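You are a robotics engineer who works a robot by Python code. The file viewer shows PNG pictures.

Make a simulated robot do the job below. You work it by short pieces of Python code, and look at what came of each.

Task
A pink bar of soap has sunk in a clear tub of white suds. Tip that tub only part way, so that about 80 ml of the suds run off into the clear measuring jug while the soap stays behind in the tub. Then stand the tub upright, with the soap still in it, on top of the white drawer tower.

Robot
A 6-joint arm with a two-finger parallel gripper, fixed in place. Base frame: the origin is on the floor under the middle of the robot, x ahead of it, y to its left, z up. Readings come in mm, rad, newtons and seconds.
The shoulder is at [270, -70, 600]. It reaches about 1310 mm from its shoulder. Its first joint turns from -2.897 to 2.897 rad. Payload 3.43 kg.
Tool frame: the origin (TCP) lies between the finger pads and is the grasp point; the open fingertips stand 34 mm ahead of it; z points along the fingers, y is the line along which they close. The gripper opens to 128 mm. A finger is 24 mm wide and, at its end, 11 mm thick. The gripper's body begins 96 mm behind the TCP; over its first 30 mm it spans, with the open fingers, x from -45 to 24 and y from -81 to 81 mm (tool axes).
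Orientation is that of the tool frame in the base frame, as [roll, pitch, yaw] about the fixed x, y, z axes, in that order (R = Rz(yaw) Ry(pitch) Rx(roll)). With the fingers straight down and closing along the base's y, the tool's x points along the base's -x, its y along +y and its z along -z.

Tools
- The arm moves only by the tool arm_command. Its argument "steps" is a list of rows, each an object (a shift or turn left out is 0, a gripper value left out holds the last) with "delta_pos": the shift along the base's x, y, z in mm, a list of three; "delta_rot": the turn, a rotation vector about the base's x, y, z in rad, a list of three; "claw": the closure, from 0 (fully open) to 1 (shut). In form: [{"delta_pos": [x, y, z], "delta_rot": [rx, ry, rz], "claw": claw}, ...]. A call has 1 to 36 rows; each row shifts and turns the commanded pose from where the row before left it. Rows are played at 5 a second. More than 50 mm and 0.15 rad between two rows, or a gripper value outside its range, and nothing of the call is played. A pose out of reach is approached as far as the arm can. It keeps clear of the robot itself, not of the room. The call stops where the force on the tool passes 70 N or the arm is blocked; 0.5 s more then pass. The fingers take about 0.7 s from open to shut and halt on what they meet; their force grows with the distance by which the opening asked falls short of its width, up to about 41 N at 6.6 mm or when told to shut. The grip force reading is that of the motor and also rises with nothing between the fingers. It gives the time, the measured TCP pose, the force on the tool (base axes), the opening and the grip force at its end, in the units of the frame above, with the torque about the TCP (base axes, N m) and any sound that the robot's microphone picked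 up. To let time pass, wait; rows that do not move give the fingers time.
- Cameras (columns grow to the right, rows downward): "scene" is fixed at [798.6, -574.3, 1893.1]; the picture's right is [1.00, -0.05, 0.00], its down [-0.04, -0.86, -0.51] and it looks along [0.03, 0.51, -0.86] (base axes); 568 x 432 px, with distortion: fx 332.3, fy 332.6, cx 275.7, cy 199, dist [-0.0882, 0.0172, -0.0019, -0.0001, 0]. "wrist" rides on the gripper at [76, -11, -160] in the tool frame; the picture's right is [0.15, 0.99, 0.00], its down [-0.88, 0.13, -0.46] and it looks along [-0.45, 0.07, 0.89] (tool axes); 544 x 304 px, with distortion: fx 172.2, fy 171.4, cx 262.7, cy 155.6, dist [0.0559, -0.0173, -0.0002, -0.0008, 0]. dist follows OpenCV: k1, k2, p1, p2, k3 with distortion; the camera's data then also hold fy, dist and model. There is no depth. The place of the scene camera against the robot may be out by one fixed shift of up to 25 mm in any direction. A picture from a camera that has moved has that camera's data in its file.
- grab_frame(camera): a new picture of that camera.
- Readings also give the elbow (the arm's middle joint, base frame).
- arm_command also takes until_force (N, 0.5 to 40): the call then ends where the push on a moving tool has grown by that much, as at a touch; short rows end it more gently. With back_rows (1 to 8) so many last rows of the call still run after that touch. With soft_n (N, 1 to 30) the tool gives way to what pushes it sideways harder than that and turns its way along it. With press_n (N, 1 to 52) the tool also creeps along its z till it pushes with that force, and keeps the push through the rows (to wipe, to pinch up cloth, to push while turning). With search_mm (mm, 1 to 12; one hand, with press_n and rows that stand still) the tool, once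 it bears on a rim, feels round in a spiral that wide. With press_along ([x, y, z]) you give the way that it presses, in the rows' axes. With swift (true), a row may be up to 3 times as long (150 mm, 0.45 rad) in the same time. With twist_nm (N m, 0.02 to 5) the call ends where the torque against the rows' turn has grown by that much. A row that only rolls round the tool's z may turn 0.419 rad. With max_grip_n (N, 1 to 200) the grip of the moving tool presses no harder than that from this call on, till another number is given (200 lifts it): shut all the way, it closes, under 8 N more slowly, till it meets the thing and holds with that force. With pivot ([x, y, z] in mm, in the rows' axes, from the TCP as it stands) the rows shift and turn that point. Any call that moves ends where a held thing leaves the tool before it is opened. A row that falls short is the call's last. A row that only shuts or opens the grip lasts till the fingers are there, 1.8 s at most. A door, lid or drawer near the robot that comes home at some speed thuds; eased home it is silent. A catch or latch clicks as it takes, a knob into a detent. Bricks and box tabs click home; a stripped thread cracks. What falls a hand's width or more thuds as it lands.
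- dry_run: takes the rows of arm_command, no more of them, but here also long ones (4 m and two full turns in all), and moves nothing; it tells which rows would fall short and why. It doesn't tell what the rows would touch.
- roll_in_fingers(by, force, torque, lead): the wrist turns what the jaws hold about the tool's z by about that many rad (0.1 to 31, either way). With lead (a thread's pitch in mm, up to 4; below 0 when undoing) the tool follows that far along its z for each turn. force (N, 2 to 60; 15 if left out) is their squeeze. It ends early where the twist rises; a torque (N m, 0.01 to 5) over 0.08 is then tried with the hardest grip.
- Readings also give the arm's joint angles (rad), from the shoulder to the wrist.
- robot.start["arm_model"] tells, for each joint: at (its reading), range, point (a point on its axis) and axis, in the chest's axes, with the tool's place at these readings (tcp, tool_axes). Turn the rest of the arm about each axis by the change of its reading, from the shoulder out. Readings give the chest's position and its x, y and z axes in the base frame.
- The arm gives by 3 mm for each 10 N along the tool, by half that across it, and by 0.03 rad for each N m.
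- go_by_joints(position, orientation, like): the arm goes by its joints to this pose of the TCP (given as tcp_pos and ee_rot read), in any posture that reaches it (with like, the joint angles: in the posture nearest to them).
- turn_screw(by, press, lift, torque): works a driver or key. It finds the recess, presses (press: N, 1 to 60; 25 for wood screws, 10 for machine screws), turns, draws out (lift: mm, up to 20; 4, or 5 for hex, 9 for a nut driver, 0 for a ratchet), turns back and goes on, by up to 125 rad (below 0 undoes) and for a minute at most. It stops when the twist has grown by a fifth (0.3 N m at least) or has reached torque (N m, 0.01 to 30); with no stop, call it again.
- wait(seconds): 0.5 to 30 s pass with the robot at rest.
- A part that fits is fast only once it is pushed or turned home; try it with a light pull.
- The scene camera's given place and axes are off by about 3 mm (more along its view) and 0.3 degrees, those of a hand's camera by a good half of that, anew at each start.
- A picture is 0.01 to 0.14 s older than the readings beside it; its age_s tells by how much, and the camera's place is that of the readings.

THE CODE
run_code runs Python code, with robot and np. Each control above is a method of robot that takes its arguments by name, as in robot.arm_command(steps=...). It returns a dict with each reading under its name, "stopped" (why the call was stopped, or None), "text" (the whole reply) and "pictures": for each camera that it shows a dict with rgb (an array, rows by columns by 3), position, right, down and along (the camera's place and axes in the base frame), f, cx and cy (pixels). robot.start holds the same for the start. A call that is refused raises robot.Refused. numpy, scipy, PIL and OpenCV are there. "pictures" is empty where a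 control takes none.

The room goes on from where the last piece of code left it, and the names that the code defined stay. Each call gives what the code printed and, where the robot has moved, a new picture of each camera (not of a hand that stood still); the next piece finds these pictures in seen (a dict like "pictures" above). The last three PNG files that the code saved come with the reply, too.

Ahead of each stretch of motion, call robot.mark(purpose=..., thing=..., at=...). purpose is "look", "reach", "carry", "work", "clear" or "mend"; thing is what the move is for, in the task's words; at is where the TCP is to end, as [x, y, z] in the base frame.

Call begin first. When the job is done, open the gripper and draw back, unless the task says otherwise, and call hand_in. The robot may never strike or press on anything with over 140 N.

Request:
begin()

```text
The code runs in /workdir/runs/start0.
time: 0.0
tcp_pos: [666.6, -153.1, 1166.3]
ee_rot: [-3.141, 0.001, 3.141]
ft_force: [0.0, 0.3, -0.1]
torque: [-0.01, -0.03, 0.06]
opening: 128.0
grasp_force: 0.1
joint angles: [0.204, -0.113, 0.0, 1.251, -0.002, 2.002, -0.204]
elbow: [249.2, -67.7, 1173.2]
chest position: [271.0, 0.0, 598.0]
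chest axes: [[1.0, -0.0002, -0.0014], [0.0002, 1.0, 0.0008], [0.0014, -0.0008, 1.0]]
at 0 s; pictures: scene, wrist
```

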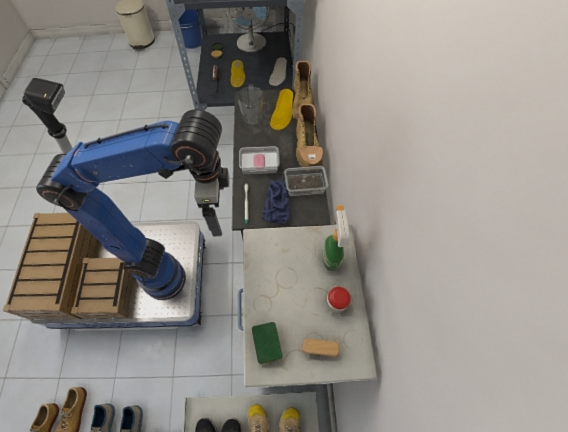

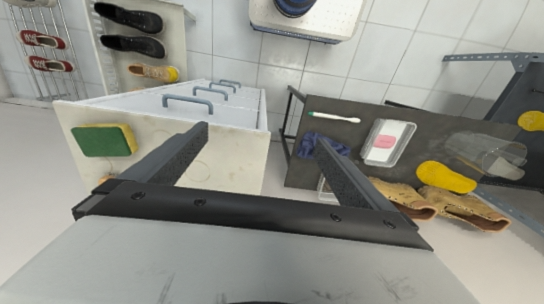

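```python
from PIL import Image
import cv2
s=robot.start
print(s.keys())
for k,v in s.items():
    if k!='pictures': print(k,v)
for c,p in s['pictures'].items():
    print(c,{k:v for k,v in p.items() if k!='rgb'})
def crop(p,box,sc,name):
    im=Image.fromarray(p['rgb']).crop(box)
    im=im.resize((int(im.width*sc),int(im.height*sc)),Image.BICUBIC); im.save(name)
P0=s['pictures']
crop(P0['scene'],(200,60,380,250),6,'a.png')
crop(P0['wrist'],(270,70,544,250),5,'b.png')
crop(P0['scene'],(200,190,400,410),5,'c.png')
```

```text
dict_keys(['stopped', 'text', 'time', 'tcp_pos', 'ee_rot', 'ft_force', 'torque', 'opening', 'grasp_force', 'joint angles', 'elbow', 'chest position', 'chest axes', 'pictures', 'arm_model'])
stopped None
text time: 0.0
tcp_pos: [666.6, -153.1, 1166.3]
ee_rot: [-3.141, 0.001, 3.141]
ft_force: [0.0, 0.3, -0.1]
torque: [-0.01, -0.03, 0.06]
opening: 128.0
grasp_force: 0.1
joint angles: [0.204, -0.113, 0.0, 1.251, -0.002, 2.002, -0.204]
elbow: [249.2, -67.7, 1173.2]
chest position: [271.0, 0.0, 598.0]
chest axes: [[1.0, -0.0002, -0.0014], [0.0002, 1.0, 0.0008], [0.0014, -0.0008, 1.0]]
time 0.0
tcp_pos [666.6, -153.1, 1166.3]
ee_rot [-3.141, 0.001, 3.141]
ft_force [0.0, 0.3, -0.1]
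torque [-0.01, -0.03, 0.06]
opening 128.0
grasp_force 0.1
joint angles [0.204, -0.113, 0.0, 1.251, -0.002, 2.002, -0.204]
elbow [249.2, -67.7, 1173.2]
chest position [271.0, 0.0, 598.0]
chest axes [[1.0, -0.0002, -0.0014], [0.0002, 1.0, 0.0008], [0.0014, -0.0008, 1.0]]
arm_model {'at': [0.20351, -0.11414, 0.0, 1.2514, -0.0014, 2.00277, -0.20438], 'range': [[-2.86234, 2.86234], [-1.46608, 2.05949], [0.0, 0.0], [0.03491, 2.56563], [-2.86234, 2.86234], [-2.00713, 2.00713], [-3.00197, 3.00197]], 'point': [[-0.6, -69.6, -163.4], [-0.8, -69.5, 1.6], [-20.2, -65.4, 172.2], [-21.7, -64.9, 575.4], [98.3, -89.6, 681.9], [392.8, -150.3, 821.6], [393.0, -150.4, 751.6]], 'axis': [[0.0014, -0.0008, -1.0], [0.2021, 0.9794, -0.0005], [0.0, 0.0, 0.0], [0.2021, 0.9794, -0.0005], [0.8882, -0.183, 0.4215], [0.2027, 0.9792, -0.0019], [0.0027, -0.0025, -1.0]], 'slides': [False, False, False, False, False, False, False], 'tcp': [393.5, -150.9, 570.6], 'tool_axes': [[-1.0, -0.0004, -0.0027], [-0.0004, 1.0, -0.0025], [0.0027, -0.0025, -1.0]]}
scene {'position': array([ 798.6, -574.3, 1893.1]), 'right': array([ 0.9988, -0.0491,  0.    ]), 'down': array([-0.0423, -0.8597, -0.5091]), 'along': array([ 0.025 ,  0.5085, -0.8607]), 'f': 332.3, 'cx': 275.7, 'cy': 199.0, 'fy': 332.6, 'dist': array([-0.0882,  0.0172, -0.0019, -0.0001,  0.    ]), 'model': 'radial', 'age_s': 0.081}
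wrist {'position': array([ 590.4, -163.8, 1325.3]), 'right': array([-1.452e-01,  9.894e-01, -5.000e-04]), 'down': array([0.8808, 0.1294, 0.4553]), 'along': array([ 0.4506,  0.0657, -0.8903]), 'f': 172.2, 'cx': 262.7, 'cy': 155.6, 'fy': 171.4, 'dist': array([ 0.0559, -0.0173, -0.0002, -0.0008,  0.    ]), 'model': 'radial', 'age_s': 0.042}
at 0 s; pictures: a.png, b.png, c.png
```

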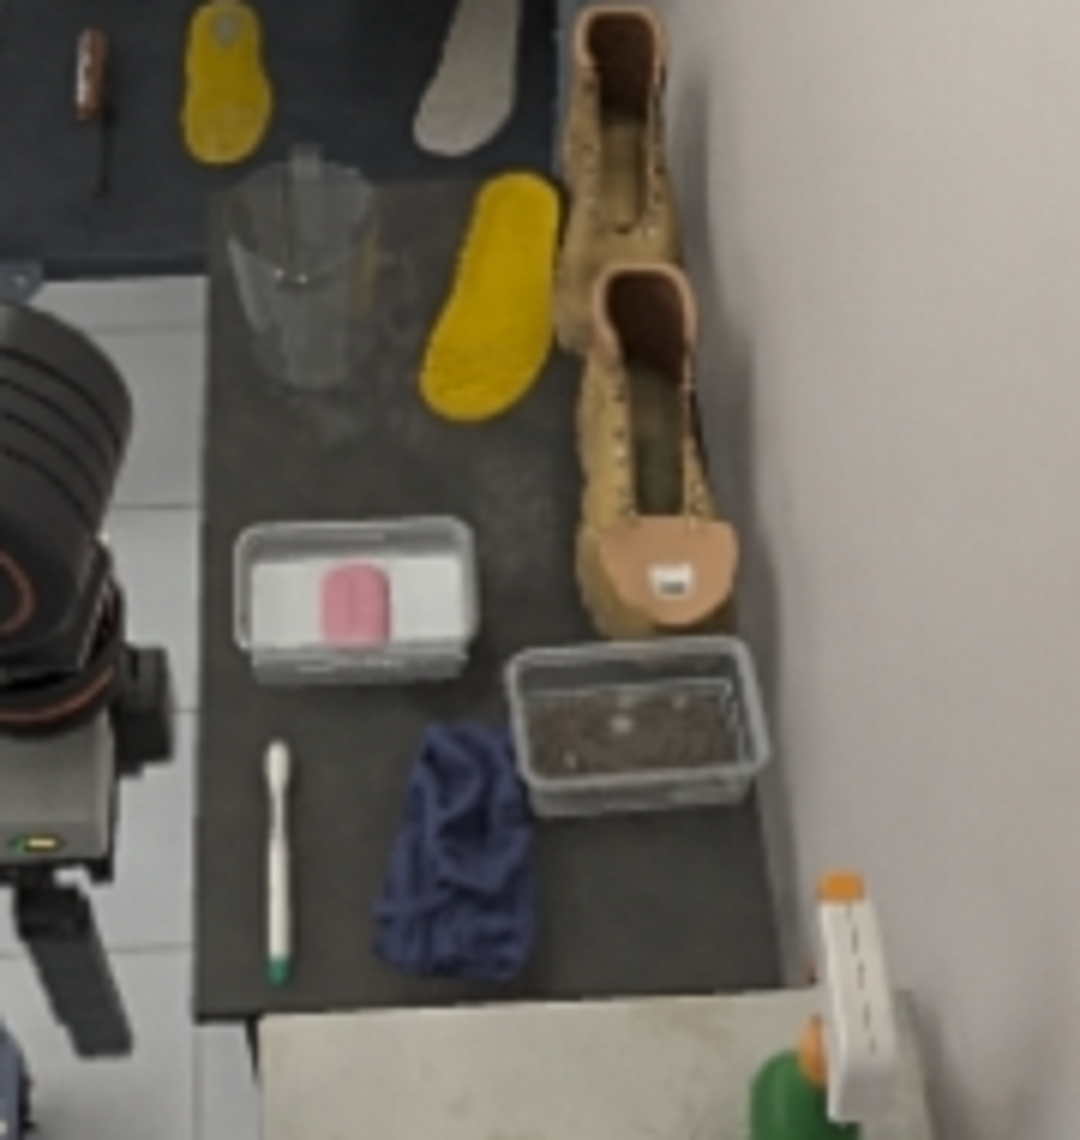

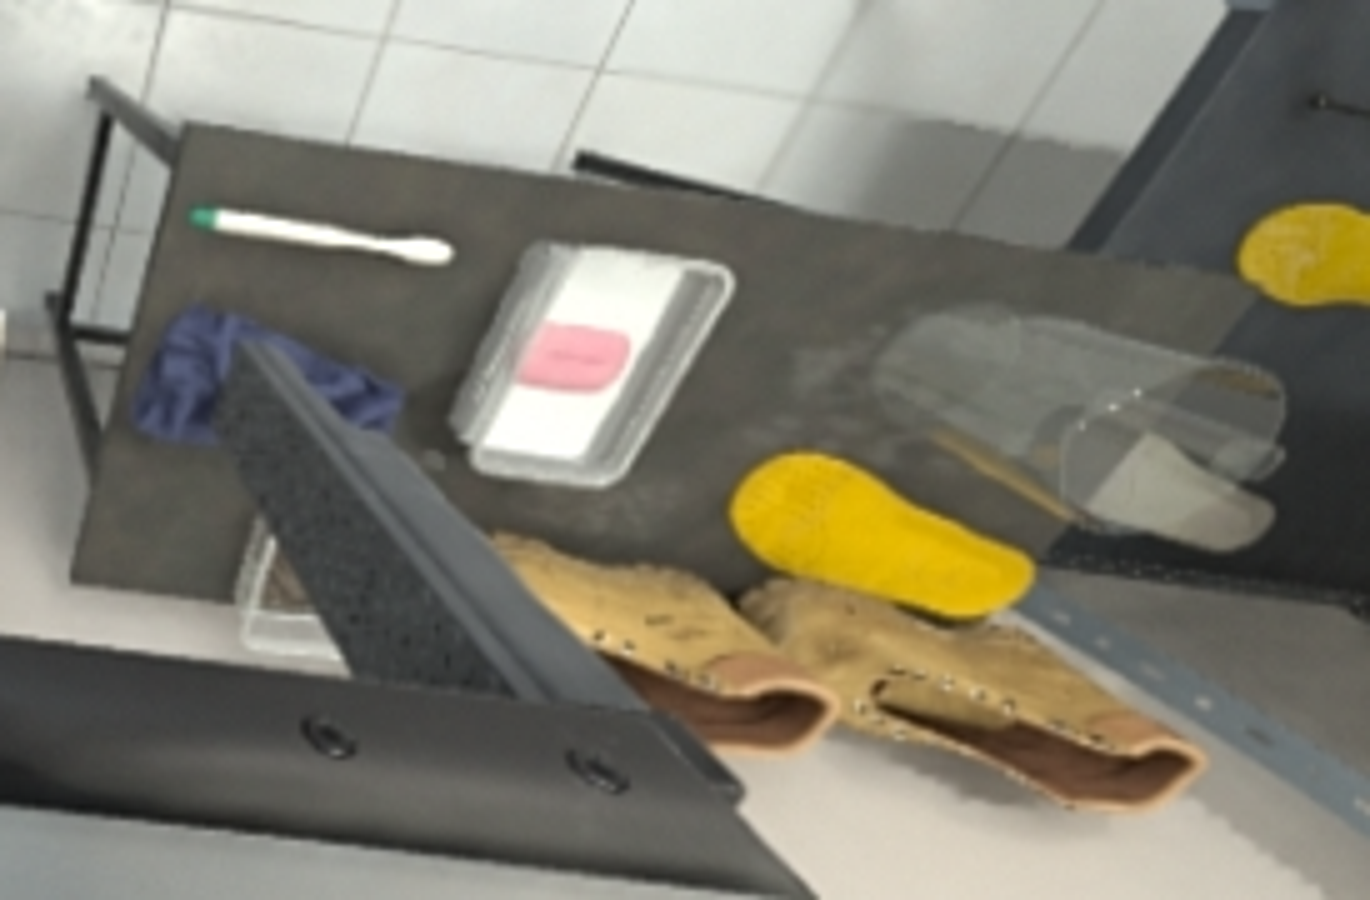

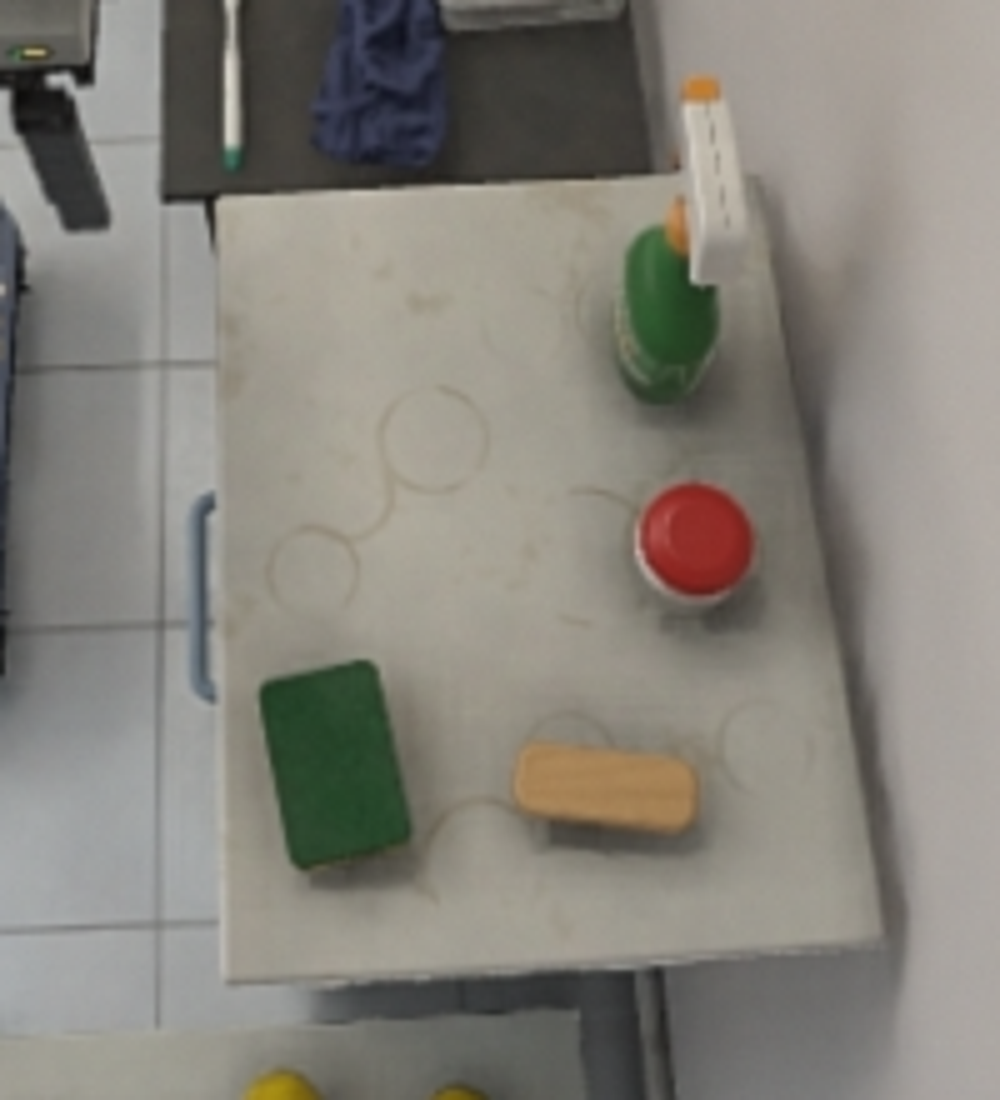

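```python
from scipy.spatial.transform import Rotation as Rot
def Kof(p): return np.array([[p['f'],0,p['cx']],[0,p['fy'],p['cy']],[0,0,1.]])
def Rof(p):
    M=np.array([p['right'],p['down'],p['along']]).T
    u,_,vt=np.linalg.svd(M); return u@vt
def ray(p,uv):
    n=cv2.undistortPointsIter(np.array([[uv]],float),Kof(p),np.array(p['dist'],float),None,None,(3,100,1e-9))[0,0]
    d=Rof(p)@np.array([n[0],n[1],1]); return np.array(p['position'],float),d/np.linalg.norm(d)
def onz(p,uv,z):
    o,d=ray(p,uv); return o+d*(z-o[2])/d[2]
def proj(p,X):
    X=np.atleast_2d(np.array(X,float)); c=(X-p['position'])@Rof(p)
    return cv2.projectPoints(c,np.zeros(3),np.zeros(3),Kof(p),np.array(p['dist'],float))[0][:,0]
def tri(*obs):
    A=np.zeros((3,3));b=np.zeros(3);L=[]
    for p,uv in obs:
        o,d=ray(p,uv);M=np.eye(3)-np.outer(d,d);A+=M;b+=M@o;L.append((o,M))
    X=np.linalg.solve(A,b); return X.round(1),[round(float(np.linalg.norm(M@(X-o))),1) for o,M in L]
def avg(cam,n=8):
    fr=[]
    for i in range(n):
        r=robot.grab_frame(camera=cam); p=r['pictures'][cam]; fr.append(p['rgb'].astype(float))
    p=dict(p); p['rgb']=np.mean(fr,0).round().astype(np.uint8); p['f32']=np.mean(fr,0); return p
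S0=avg('scene');W0=avg('wrist')
def A(x,y): return (200+(x+.5)/6-.5,60+(y+.5)/6-.5)
def B(x,y): return (270+(x+.5)/5-.5,70+(y+.5)/5-.5)
def C(x,y): return (200+(x+.5)/5-.5,190+(y+.5)/5-.5)
print('soap',tri((S0,A(355,603)),(W0,B(576,356))))
print('brush green',tri((S0,A(279,980)),(W0,B(192,216))))
print('brush head',tri((S0,A(277,743)),(W0,B(452,252))))
print('bench corner',tri((S0,A(195,1018)),(W0,B(186,124))))
print('bench far corner',tri((S0,A(212,192)),(W0,B(1265,285))))
print('insole tip',tri((S0,A(470,418)),(W0,B(735,505))))
print('tower corner',tri((S0,C(217,198)),(W0,(270.5,132))))
print('tower corner2',tri((S0,C(224,981)),(W0,(53,101))))
crop(S0,(225,75,305,185),10,'a.png')
crop(W0,(350,105,544,205),7,'b.png')
crop(W0,(30,60,300,220),5,'c.png')
```

```text
soap (array([768. , 315.3, 726.5]), [0.9, 0.9])
brush green (array([709.4,  15.1, 716.7]), [1.9, 1.9])
brush head (array([709.3, 205.4, 711.5]), [1.2, 1.2])
bench corner (array([652.4,  -1.3, 699.7]), [1.6, 1.6])
bench far corner (array([652.7, 779.3, 711. ]), [1.7, 1.7])
insole tip (array([860.5, 469.8, 749.3]), [1.1, 1.1])
tower corner (array([ 717.3, -126.2,  955.3]), [2.1, 2.1])
tower corner2 (array([ 718.1, -563.4,  958.6]), [2.6, 2.6])
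at 0 s; pictures: a.png, b.png, c.png
```

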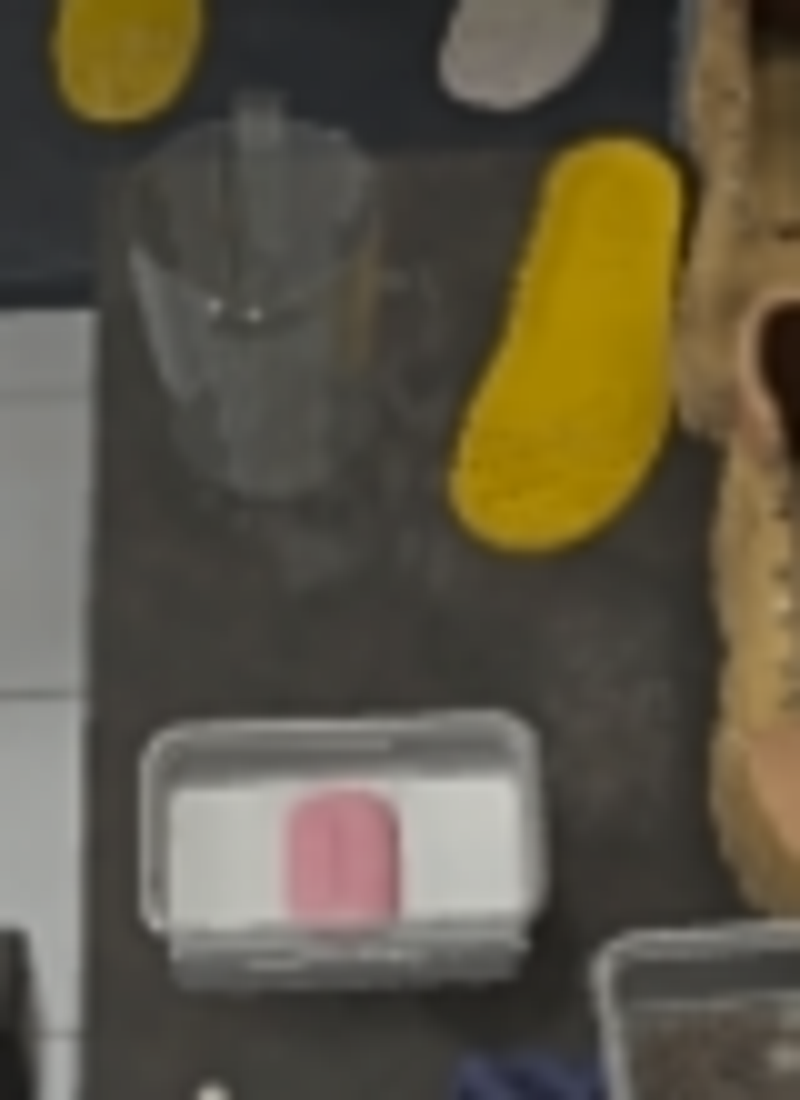

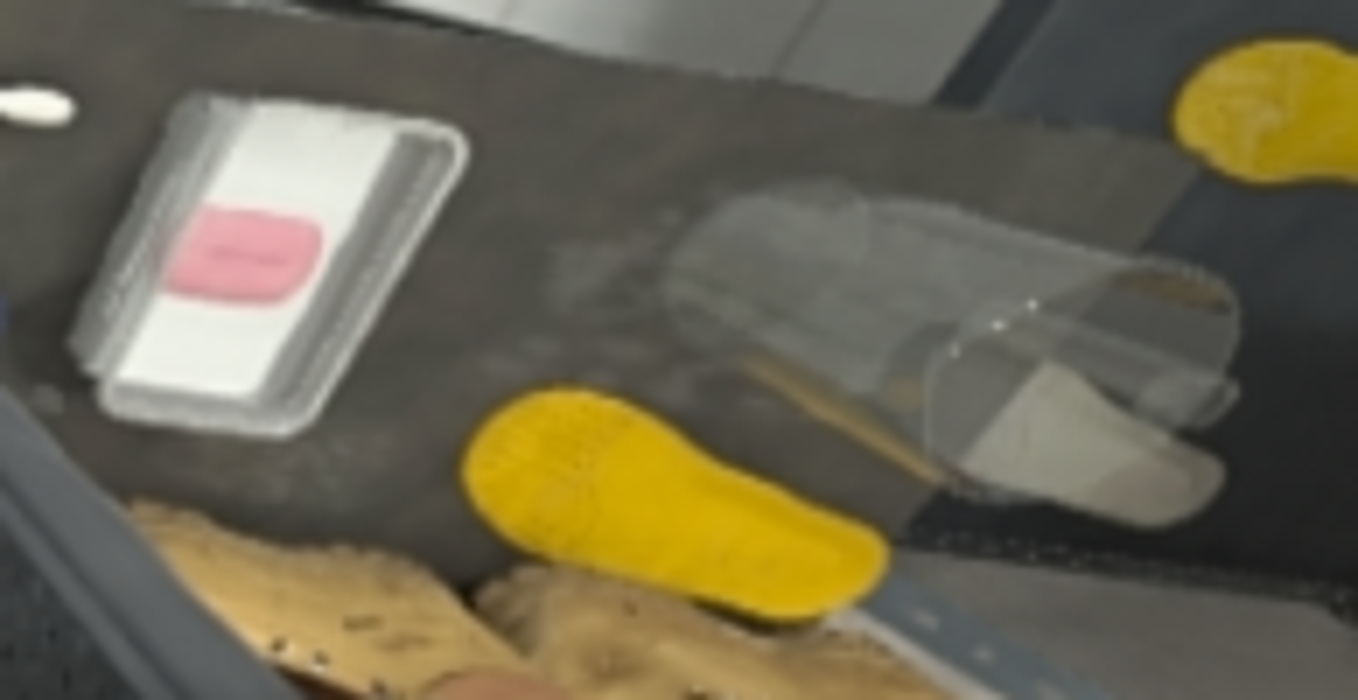

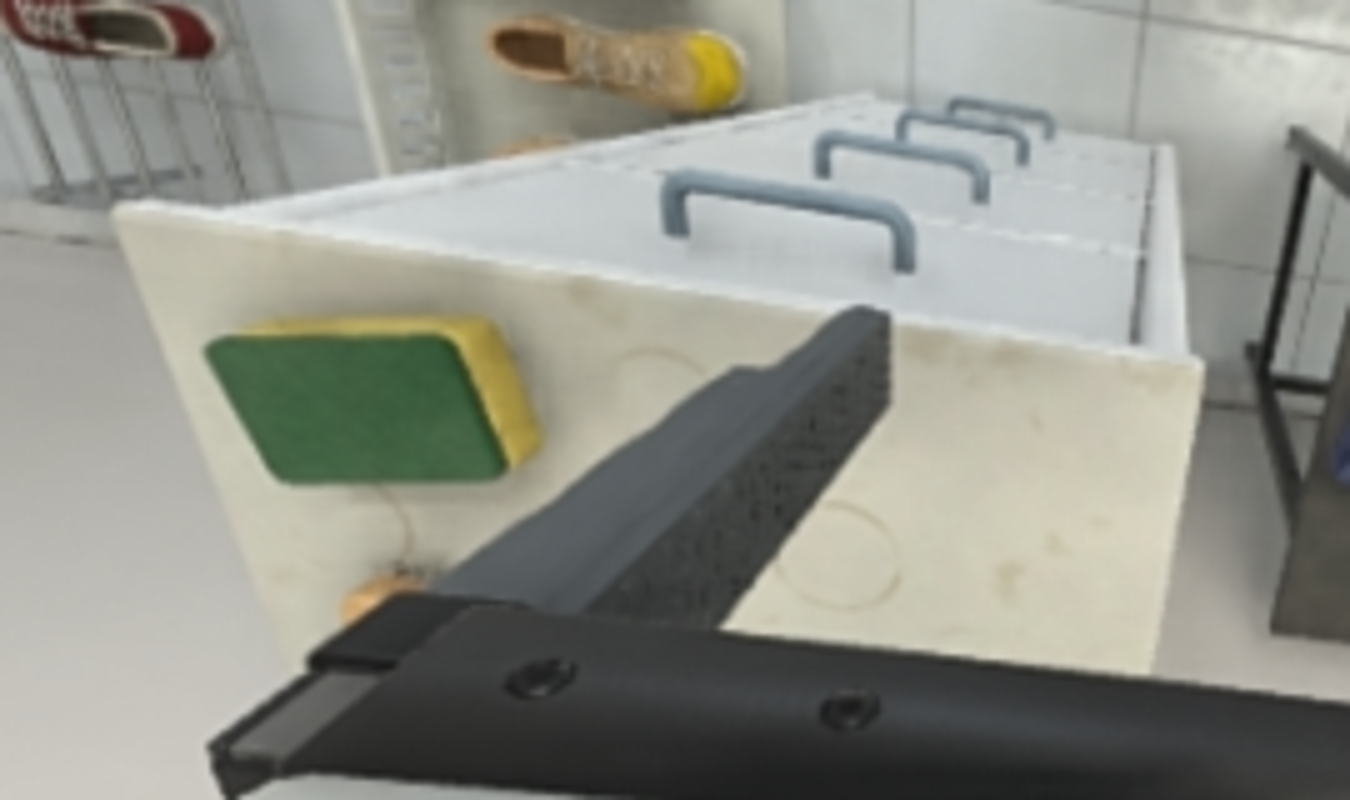

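```python
def A2(x,y): return (225+(x+.5)/10-.5,75+(y+.5)/10-.5)
def B2(x,y): return (350+(x+.5)/7-.5,105+(y+.5)/7-.5)
print('rim far-left',tri((S0,A2(150,728)),(W0,B2(465,135))))
print('rim far-right',tri((S0,A2(528,718)),(W0,B2(300,432))))
print('rim near-right',tri((S0,A2(538,918)),(W0,B2(102,410))))
print('rim near-left',tri((S0,A2(150,930)),(W0,B2(255,103))))
print('liq far-left',tri((S0,A2(172,792)),(W0,B2(400,130))))
print('liq far-right',tri((S0,A2(515,776)),(W0,B2(255,398))))
print('bottom near-left',tri((S0,A2(175,990)),(W0,B2(185,97))))
print('bottom near-right',tri((S0,A2(522,975)),(W0,B2(70,350))))
print('jug rim centre',tri((S0,A2(252,215)),(W0,B2(1085,385))))
print('jug base',tri((S0,A2(262,410)),(W0,B2(770,270))))
def over(p,box,sc,name,pts=[],lines=[]):
    im=np.array(Image.fromarray(p['rgb']).crop(box).resize((int((box[2]-box[0])*sc),int((box[3]-box[1])*sc)),Image.BICUBIC))
    f=lambda X:((proj(p,X)+.5-np.array(box[:2]))*sc-.5)
    for X in pts:
        u=f(X)[0]; cv2.circle(im,(int(round(u[0])),int(round(u[1]))),3,(255,0,0),-1)
    for L in lines:
        cv2.polylines(im,[f(L).round().astype(np.int32)],False,(0,255,0),1,cv2.LINE_AA)
    Image.fromarray(im).save(name)
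def pose(r): return np.array(r['tcp_pos'],float),Rot.from_euler('xyz',r['ee_rot']).as_matrix()
t,R=pose(s)
pts=[t+R@np.array([x,y,34]) for x in(-12,12) for y in (-64,64,-75,75)]+[t+R@np.array([x,y,-96]) for x in(-45,24) for y in (-81,81)]
over(S0,(170,140,250,250),9,'a.png',pts)
over(W0,(0,0,544,304),2.5,'b.png',pts)
crop(S0,(0,0,568,432),2.5,'c.png')
```

```text
rim far-left (array([687.3, 361.5, 759.7]), [2.8, 2.8])
rim far-right (array([852. , 364. , 757.4]), [0.1, 0.1])
rim near-right (array([850.2, 250.2, 765.8]), [0.5, 0.5])
rim near-left (array([686.9, 259. , 755.7]), [0.1, 0.1])
liq far-left (array([693.9, 349.3, 734.3]), [0.1, 0.1])
liq far-right (array([845.6, 350.8, 734.6]), [0.4, 0.4])
bottom near-left (array([694.5, 250.6, 721.6]), [0.8, 0.8])
bottom near-right (array([844.4, 263.8, 703.9]), [0.6, 0.6])
jug rim centre (array([737.5, 580.3, 856.5]), [2.0, 2.0])
jug base (array([737.3, 578.4, 730.8]), [3.3, 3.3])
at 0 s; pictures: a.png, b.png, c.png
```

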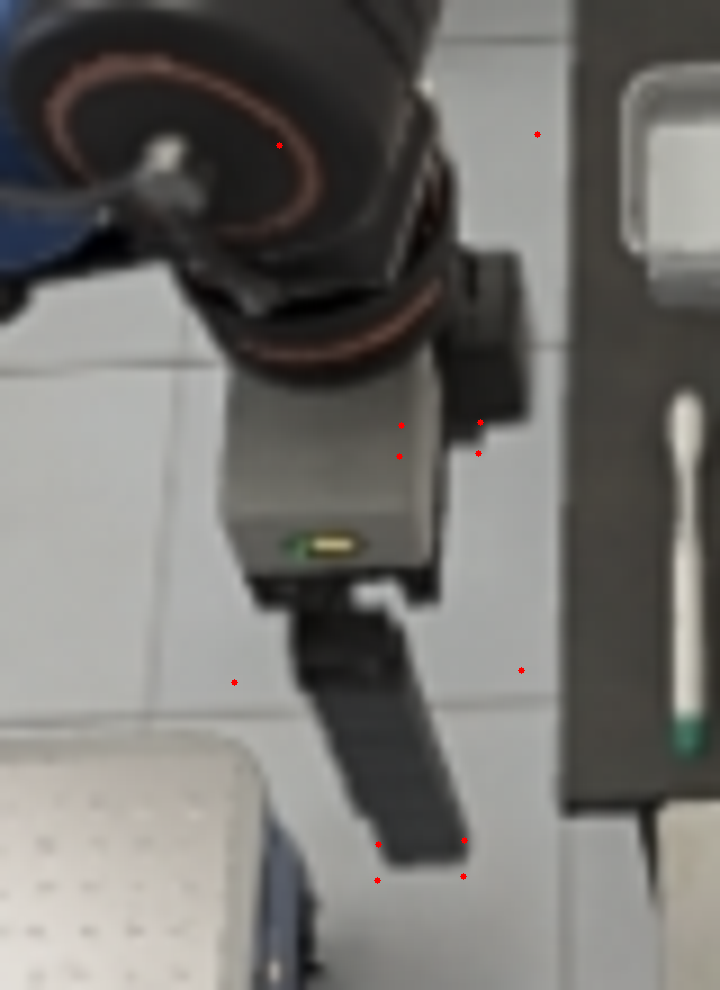

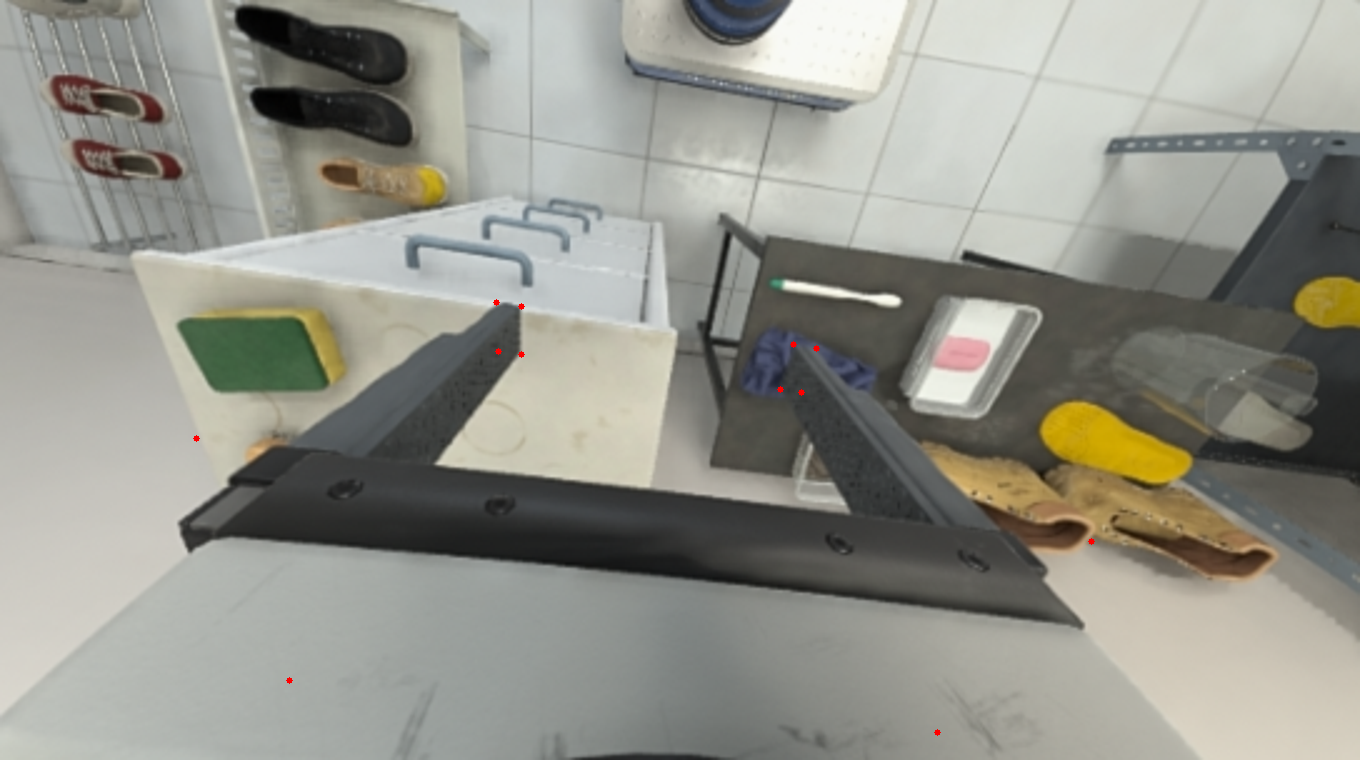

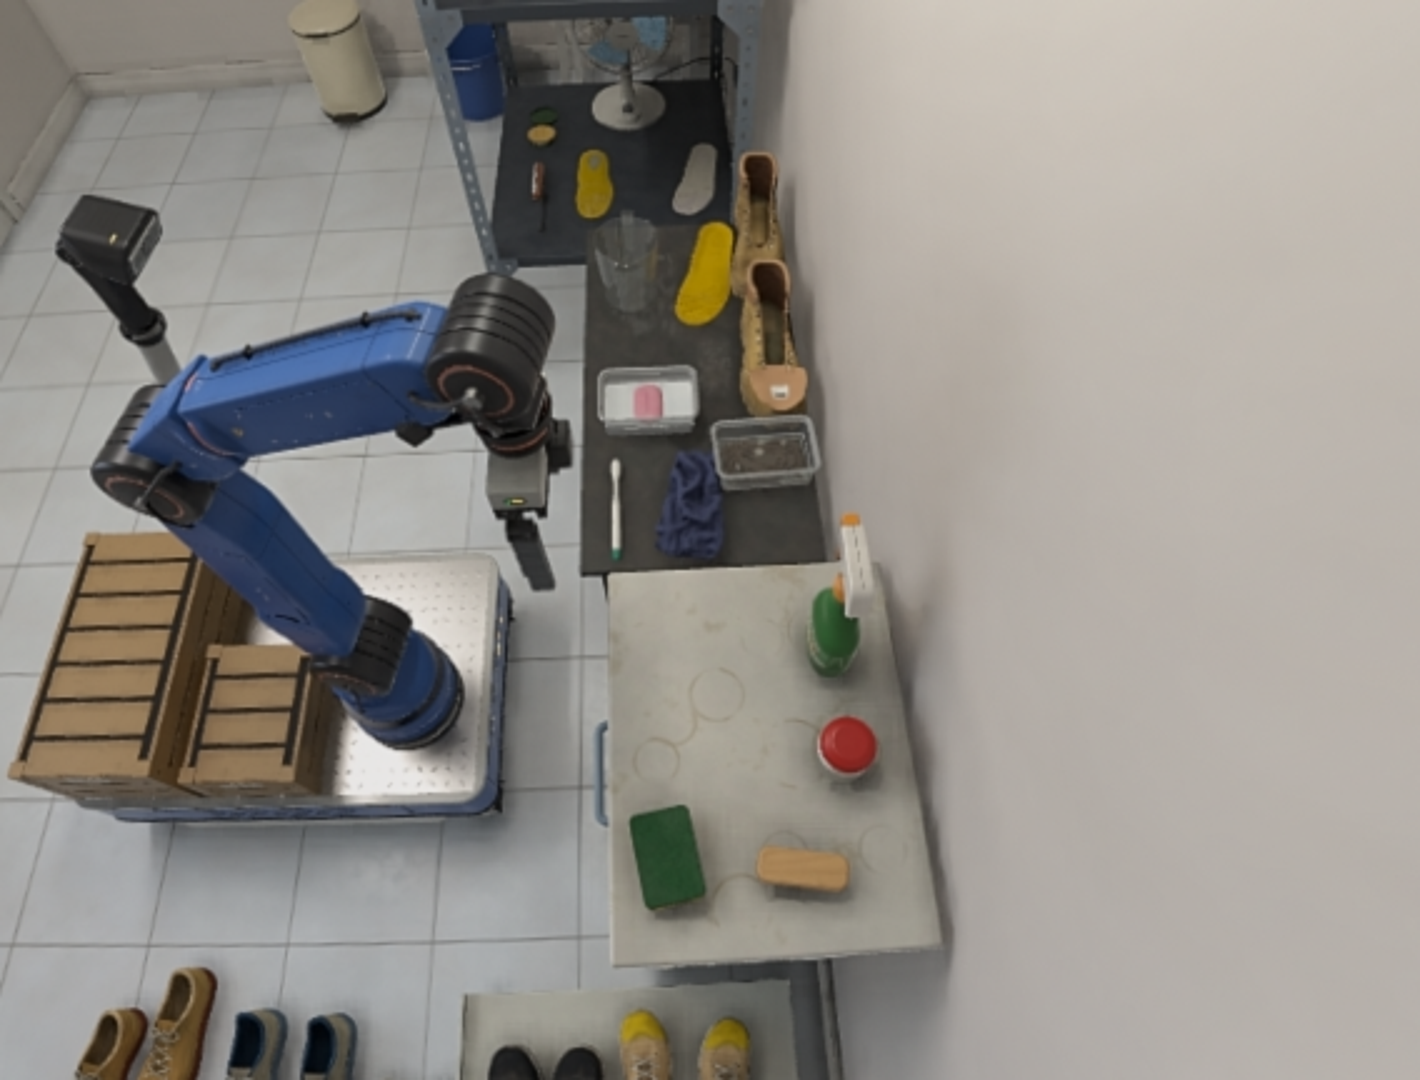

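```python
for i in range(3):
    r=robot.wait(seconds=2)
    print(r['text'] if i==0 else (r['ft_force'],r['torque']))
print(r.keys())
r=robot.grab_frame(camera='scene'); print(r['text'], r.keys())
```

```text
time: 2.0
tcp_pos: [666.9, -152.8, 1166.5]
ee_rot: [-3.141, -0.001, 3.141]
ft_force: [-0.1, 0.6, 0.0]
mean force: [0.19, 0.15, 0.07]
torque: [-0.01, 0.0, 0.02]
opening: 128.0
grasp_force: 0.1
joint angles: [0.204, -0.113, 0.0, 1.25, 0.0, 2.004, -0.204]
elbow: [249.2, -67.7, 1173.2]
chest position: [271.0, 0.1, 598.0]
chest axes: [[1.0, 0.0, -0.0014], [0.0, 1.0, 0.0008], [0.0014, -0.0008, 1.0]]
([0.0, 0.3, 0.3], [-0.01, 0.02, 0.0])
([0.1, -0.3, 0.0], [0.0, 0.02, 0.02])
dict_keys(['stopped', 'text', 'time', 'tcp_pos', 'ee_rot', 'ft_force', 'mean force', 'torque', 'opening', 'grasp_force', 'joint angles', 'elbow', 'chest position', 'chest axes', 'pictures'])
taken dict_keys(['stopped', 'text', 'taken', 'pictures'])
at 6 s; pictures: scene, wrist
```

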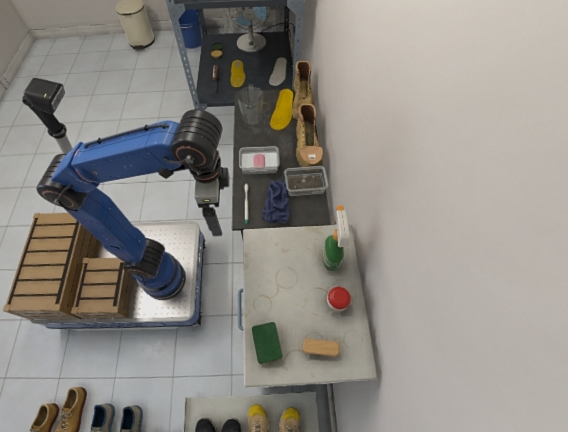

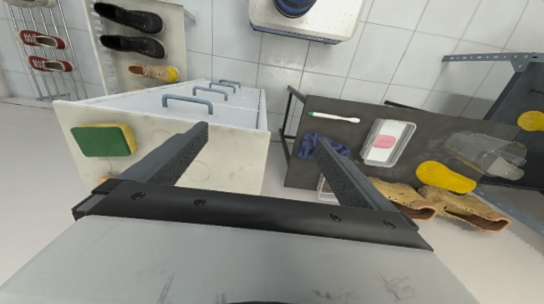

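```python
def F(x,y): return ((x+.5)/2.5-.5,(y+.5)/2.5-.5)
print('post foot',onz(W0,F(1107,147),0).round())
print('post at shelf',tri((S0,F(497,266)),(W0,F(1300,135))))
print('spray',onz(S0,C(665,360),957).round(),'jar',onz(S0,C(688,580),957).round(),'sponge',onz(S0,C(372,660),985).round(),onz(S0,C(262,685),985).round(),'brush',onz(S0,C(520,745),990).round())
print('tower back',onz(S0,C(758,175),957).round(),onz(S0,C(882,942),957).round())
print('boot',onz(S0,A(580,560),715).round(),'tub2',onz(S0,A(507,660),760).round())
R0=np.diag([-1.,1,-1])
def Rg(pitch,yaw=0): return Rot.from_euler('z',yaw,degrees=True).as_matrix()@Rot.from_euler('y',-pitch,degrees=True).as_matrix()@R0
print(Rg(35).round(2))
def row(p0,Ra,p1,Rb): return {'delta_pos':[float(v) for v in np.array(p1)-p0],'delta_rot':[float(v) for v in Rot.from_matrix(Rb@Ra.T).as_rotvec()]}
def tilt(th,phi):
    d=np.array([np.cos(np.radians(phi)),np.sin(np.radians(phi)),0]); return Rot.from_rotvec(np.cross([0,0,1],d)*np.radians(th)).as_matrix()
G=np.array([775,308,748.]); RG=Rg(35)
way=[(t,R),(G-RG[:,2]*150,RG),(G,RG),(np.array([700,450,960.]),RG),(np.array([670,620,950.]),RG),(np.array([680,620,985.]),tilt(45,-25)@RG),(np.array([700,300,1060.]),RG),(np.array([830,-250,1060.]),RG),(np.array([830,-250,1000.]),RG)]
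print(robot.dry_run(steps=[row(*a,*b) for a,b in zip(way,way[1:])])['text'])
```

```text
post foot [388. 986.   0.]
post at shelf (array([ 329.4, 1233.5,  193.4]), [1.0, 1.0])
spray [ 984. -245.  957.] jar [ 980. -374.  957.] sponge [ 802. -412.  985.] [ 744. -423.  985.] brush [ 876. -460.  990.]
tower back [1058. -126.  957.] [1055. -564.  957.]
boot [937. 357. 715.] tub2 [874. 236. 760.]
[[-0.82  0.    0.57]
 [ 0.    1.    0.  ]
 [-0.57  0.   -0.82]]
every row is in reach
at 6 s; pictures: scene, wrist
```

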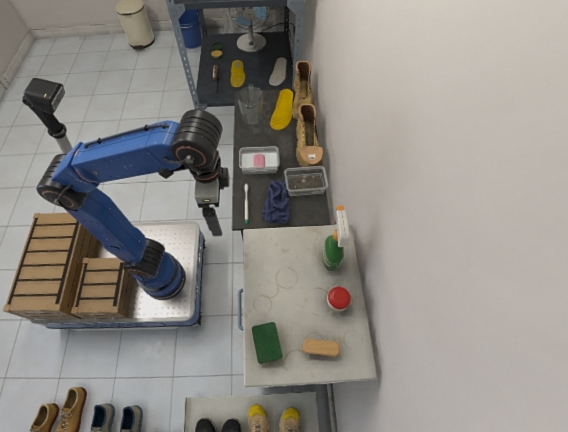

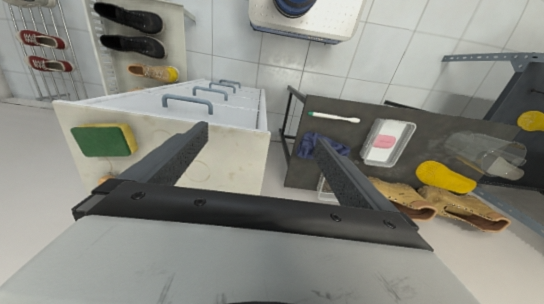

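```python
from math import comb
cur={'p':np.array([666.8,-153.0,1166.4]),'R':R0.copy()}
def mj(u): return 10*u**3-15*u**4+6*u**5
def cs(u): return .5-.5*np.cos(np.pi*u)
def bez(P,u):
    n=len(P)-1; return sum(comb(n,i)*u**i*(1-u)**(n-i)*np.array(P[i],float) for i in range(n+1))
def path(ctrl,R1,n,ease=cs):
    P=[cur['p']]+list(ctrl); rv=Rot.from_matrix(R1@cur['R'].T).as_rotvec()
    return [(bez(P,ease(i/n)),Rot.from_rotvec(rv*ease(i/n)).as_matrix()@cur['R']) for i in range(1,n+1)]
def play(poses,claws=None,**kw):
    w=[(cur['p'],cur['R'])]+poses
    st=[row(*a,*b) for a,b in zip(w,w[1:])]
    if claws is not None:
        for x,c in zip(st,claws):
            if c is not None: x['claw']=float(c)
    r=robot.arm_command(steps=st,**kw)
    if r['stopped']: cur['p'],cur['R']=pose(r)
    else: cur['p'],cur['R']=poses[-1]
    return r
robot.mark(purpose='reach',thing='clear tub of white suds',at=G.tolist())
pre=G-RG[:,2]*170
r=play(path([[640,200,1120],pre],RG,18))
print(r['text'],cur['p'])
W1=avg('wrist');S1=avg('scene');r1=r
crop(W1,(0,0,544,304),2.8,'a.png')
```

```text
time: 10.7
tcp_pos: [674.9, 309.1, 887.6]
ee_rot: [3.137, 0.61, 3.134]
ft_force: [0.6, -0.7, -1.0]
torque: [0.03, 0.03, 0.0]
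opening: 128.0
grasp_force: 0.1
joint angles: [-0.969, -0.119, 0.0, 1.941, -0.586, 1.026, 1.208]
elbow: [255.3, -88.2, 1175.4]
joints allow a turn about the tool's z of: [1.745, -4.189]
chest position: [271.6, 0.5, 598.1]
chest axes: [[1.0, 0.0, -0.0013], [0.0, 1.0, 0.0], [0.0013, 0.0, 1.0]] [677.49200582 308.         887.25584753]
at 11 s; pictures: scene, wrist, a.png
```

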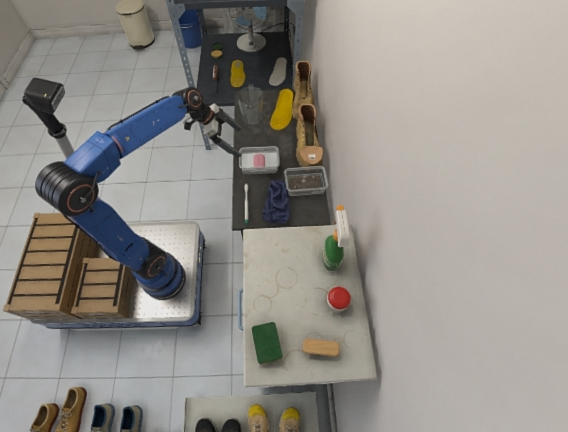

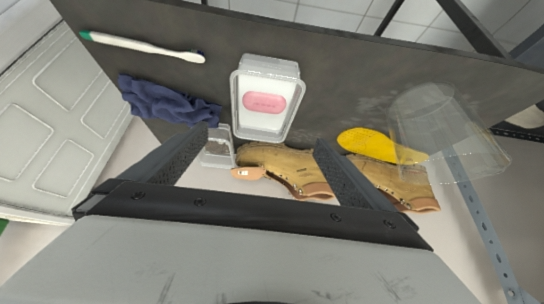

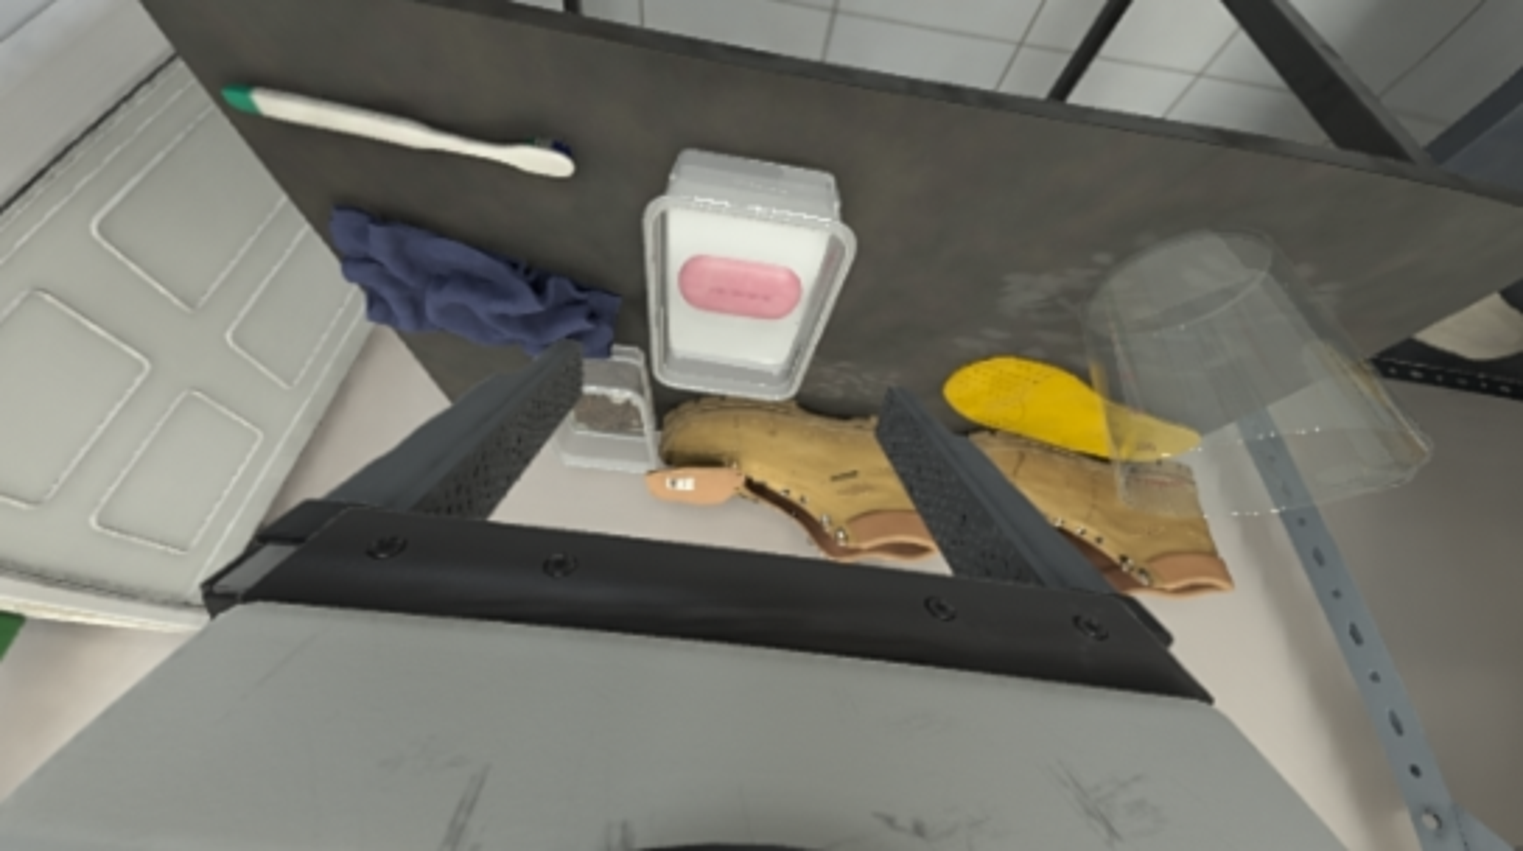

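```python
def weigh(n=2,sec=2):
    v=[]
    for i in range(n):
        r=robot.wait(seconds=sec); v.append(r['mean force'])
    print(r['time'],r['tcp_pos'],r['ee_rot'],v,'torque',r['torque']); return np.mean(v,0),r
f0,r1=weigh(3,1.5)
W1=avg('wrist',12);print(W1['position'])
crop(W1,(215,45,320,150),10,'a.png')
def enh(p,box,sc,name,lo=2,hi=98):
    a=p['f32'][box[1]:box[3],box[0]:box[2]]
    l,h=np.percentile(a,[lo,hi]); a=np.clip((a-l)/(h-l),0,1)*255
    a=cv2.resize(a,None,fx=sc,fy=sc,interpolation=cv2.INTER_CUBIC); Image.fromarray(a.clip(0,255).astype(np.uint8)).save(name)
enh(W1,(375,70,525,200),8,'b.png')
enh(S1,(228,78,278,132),18,'c.png',2,88)
```

```text
15.2 [675.0, 309.0, 887.6] [3.137, 0.61, 3.134] [[-0.11, -0.05, 0.05], [0.12, 0.11, -0.14], [-0.01, -0.28, 0.06]] torque [0.06, 0.01, 0.01]
[523.6 297.  975.4]
at 15 s; pictures: scene, wrist, a.png, b.png, c.png
```

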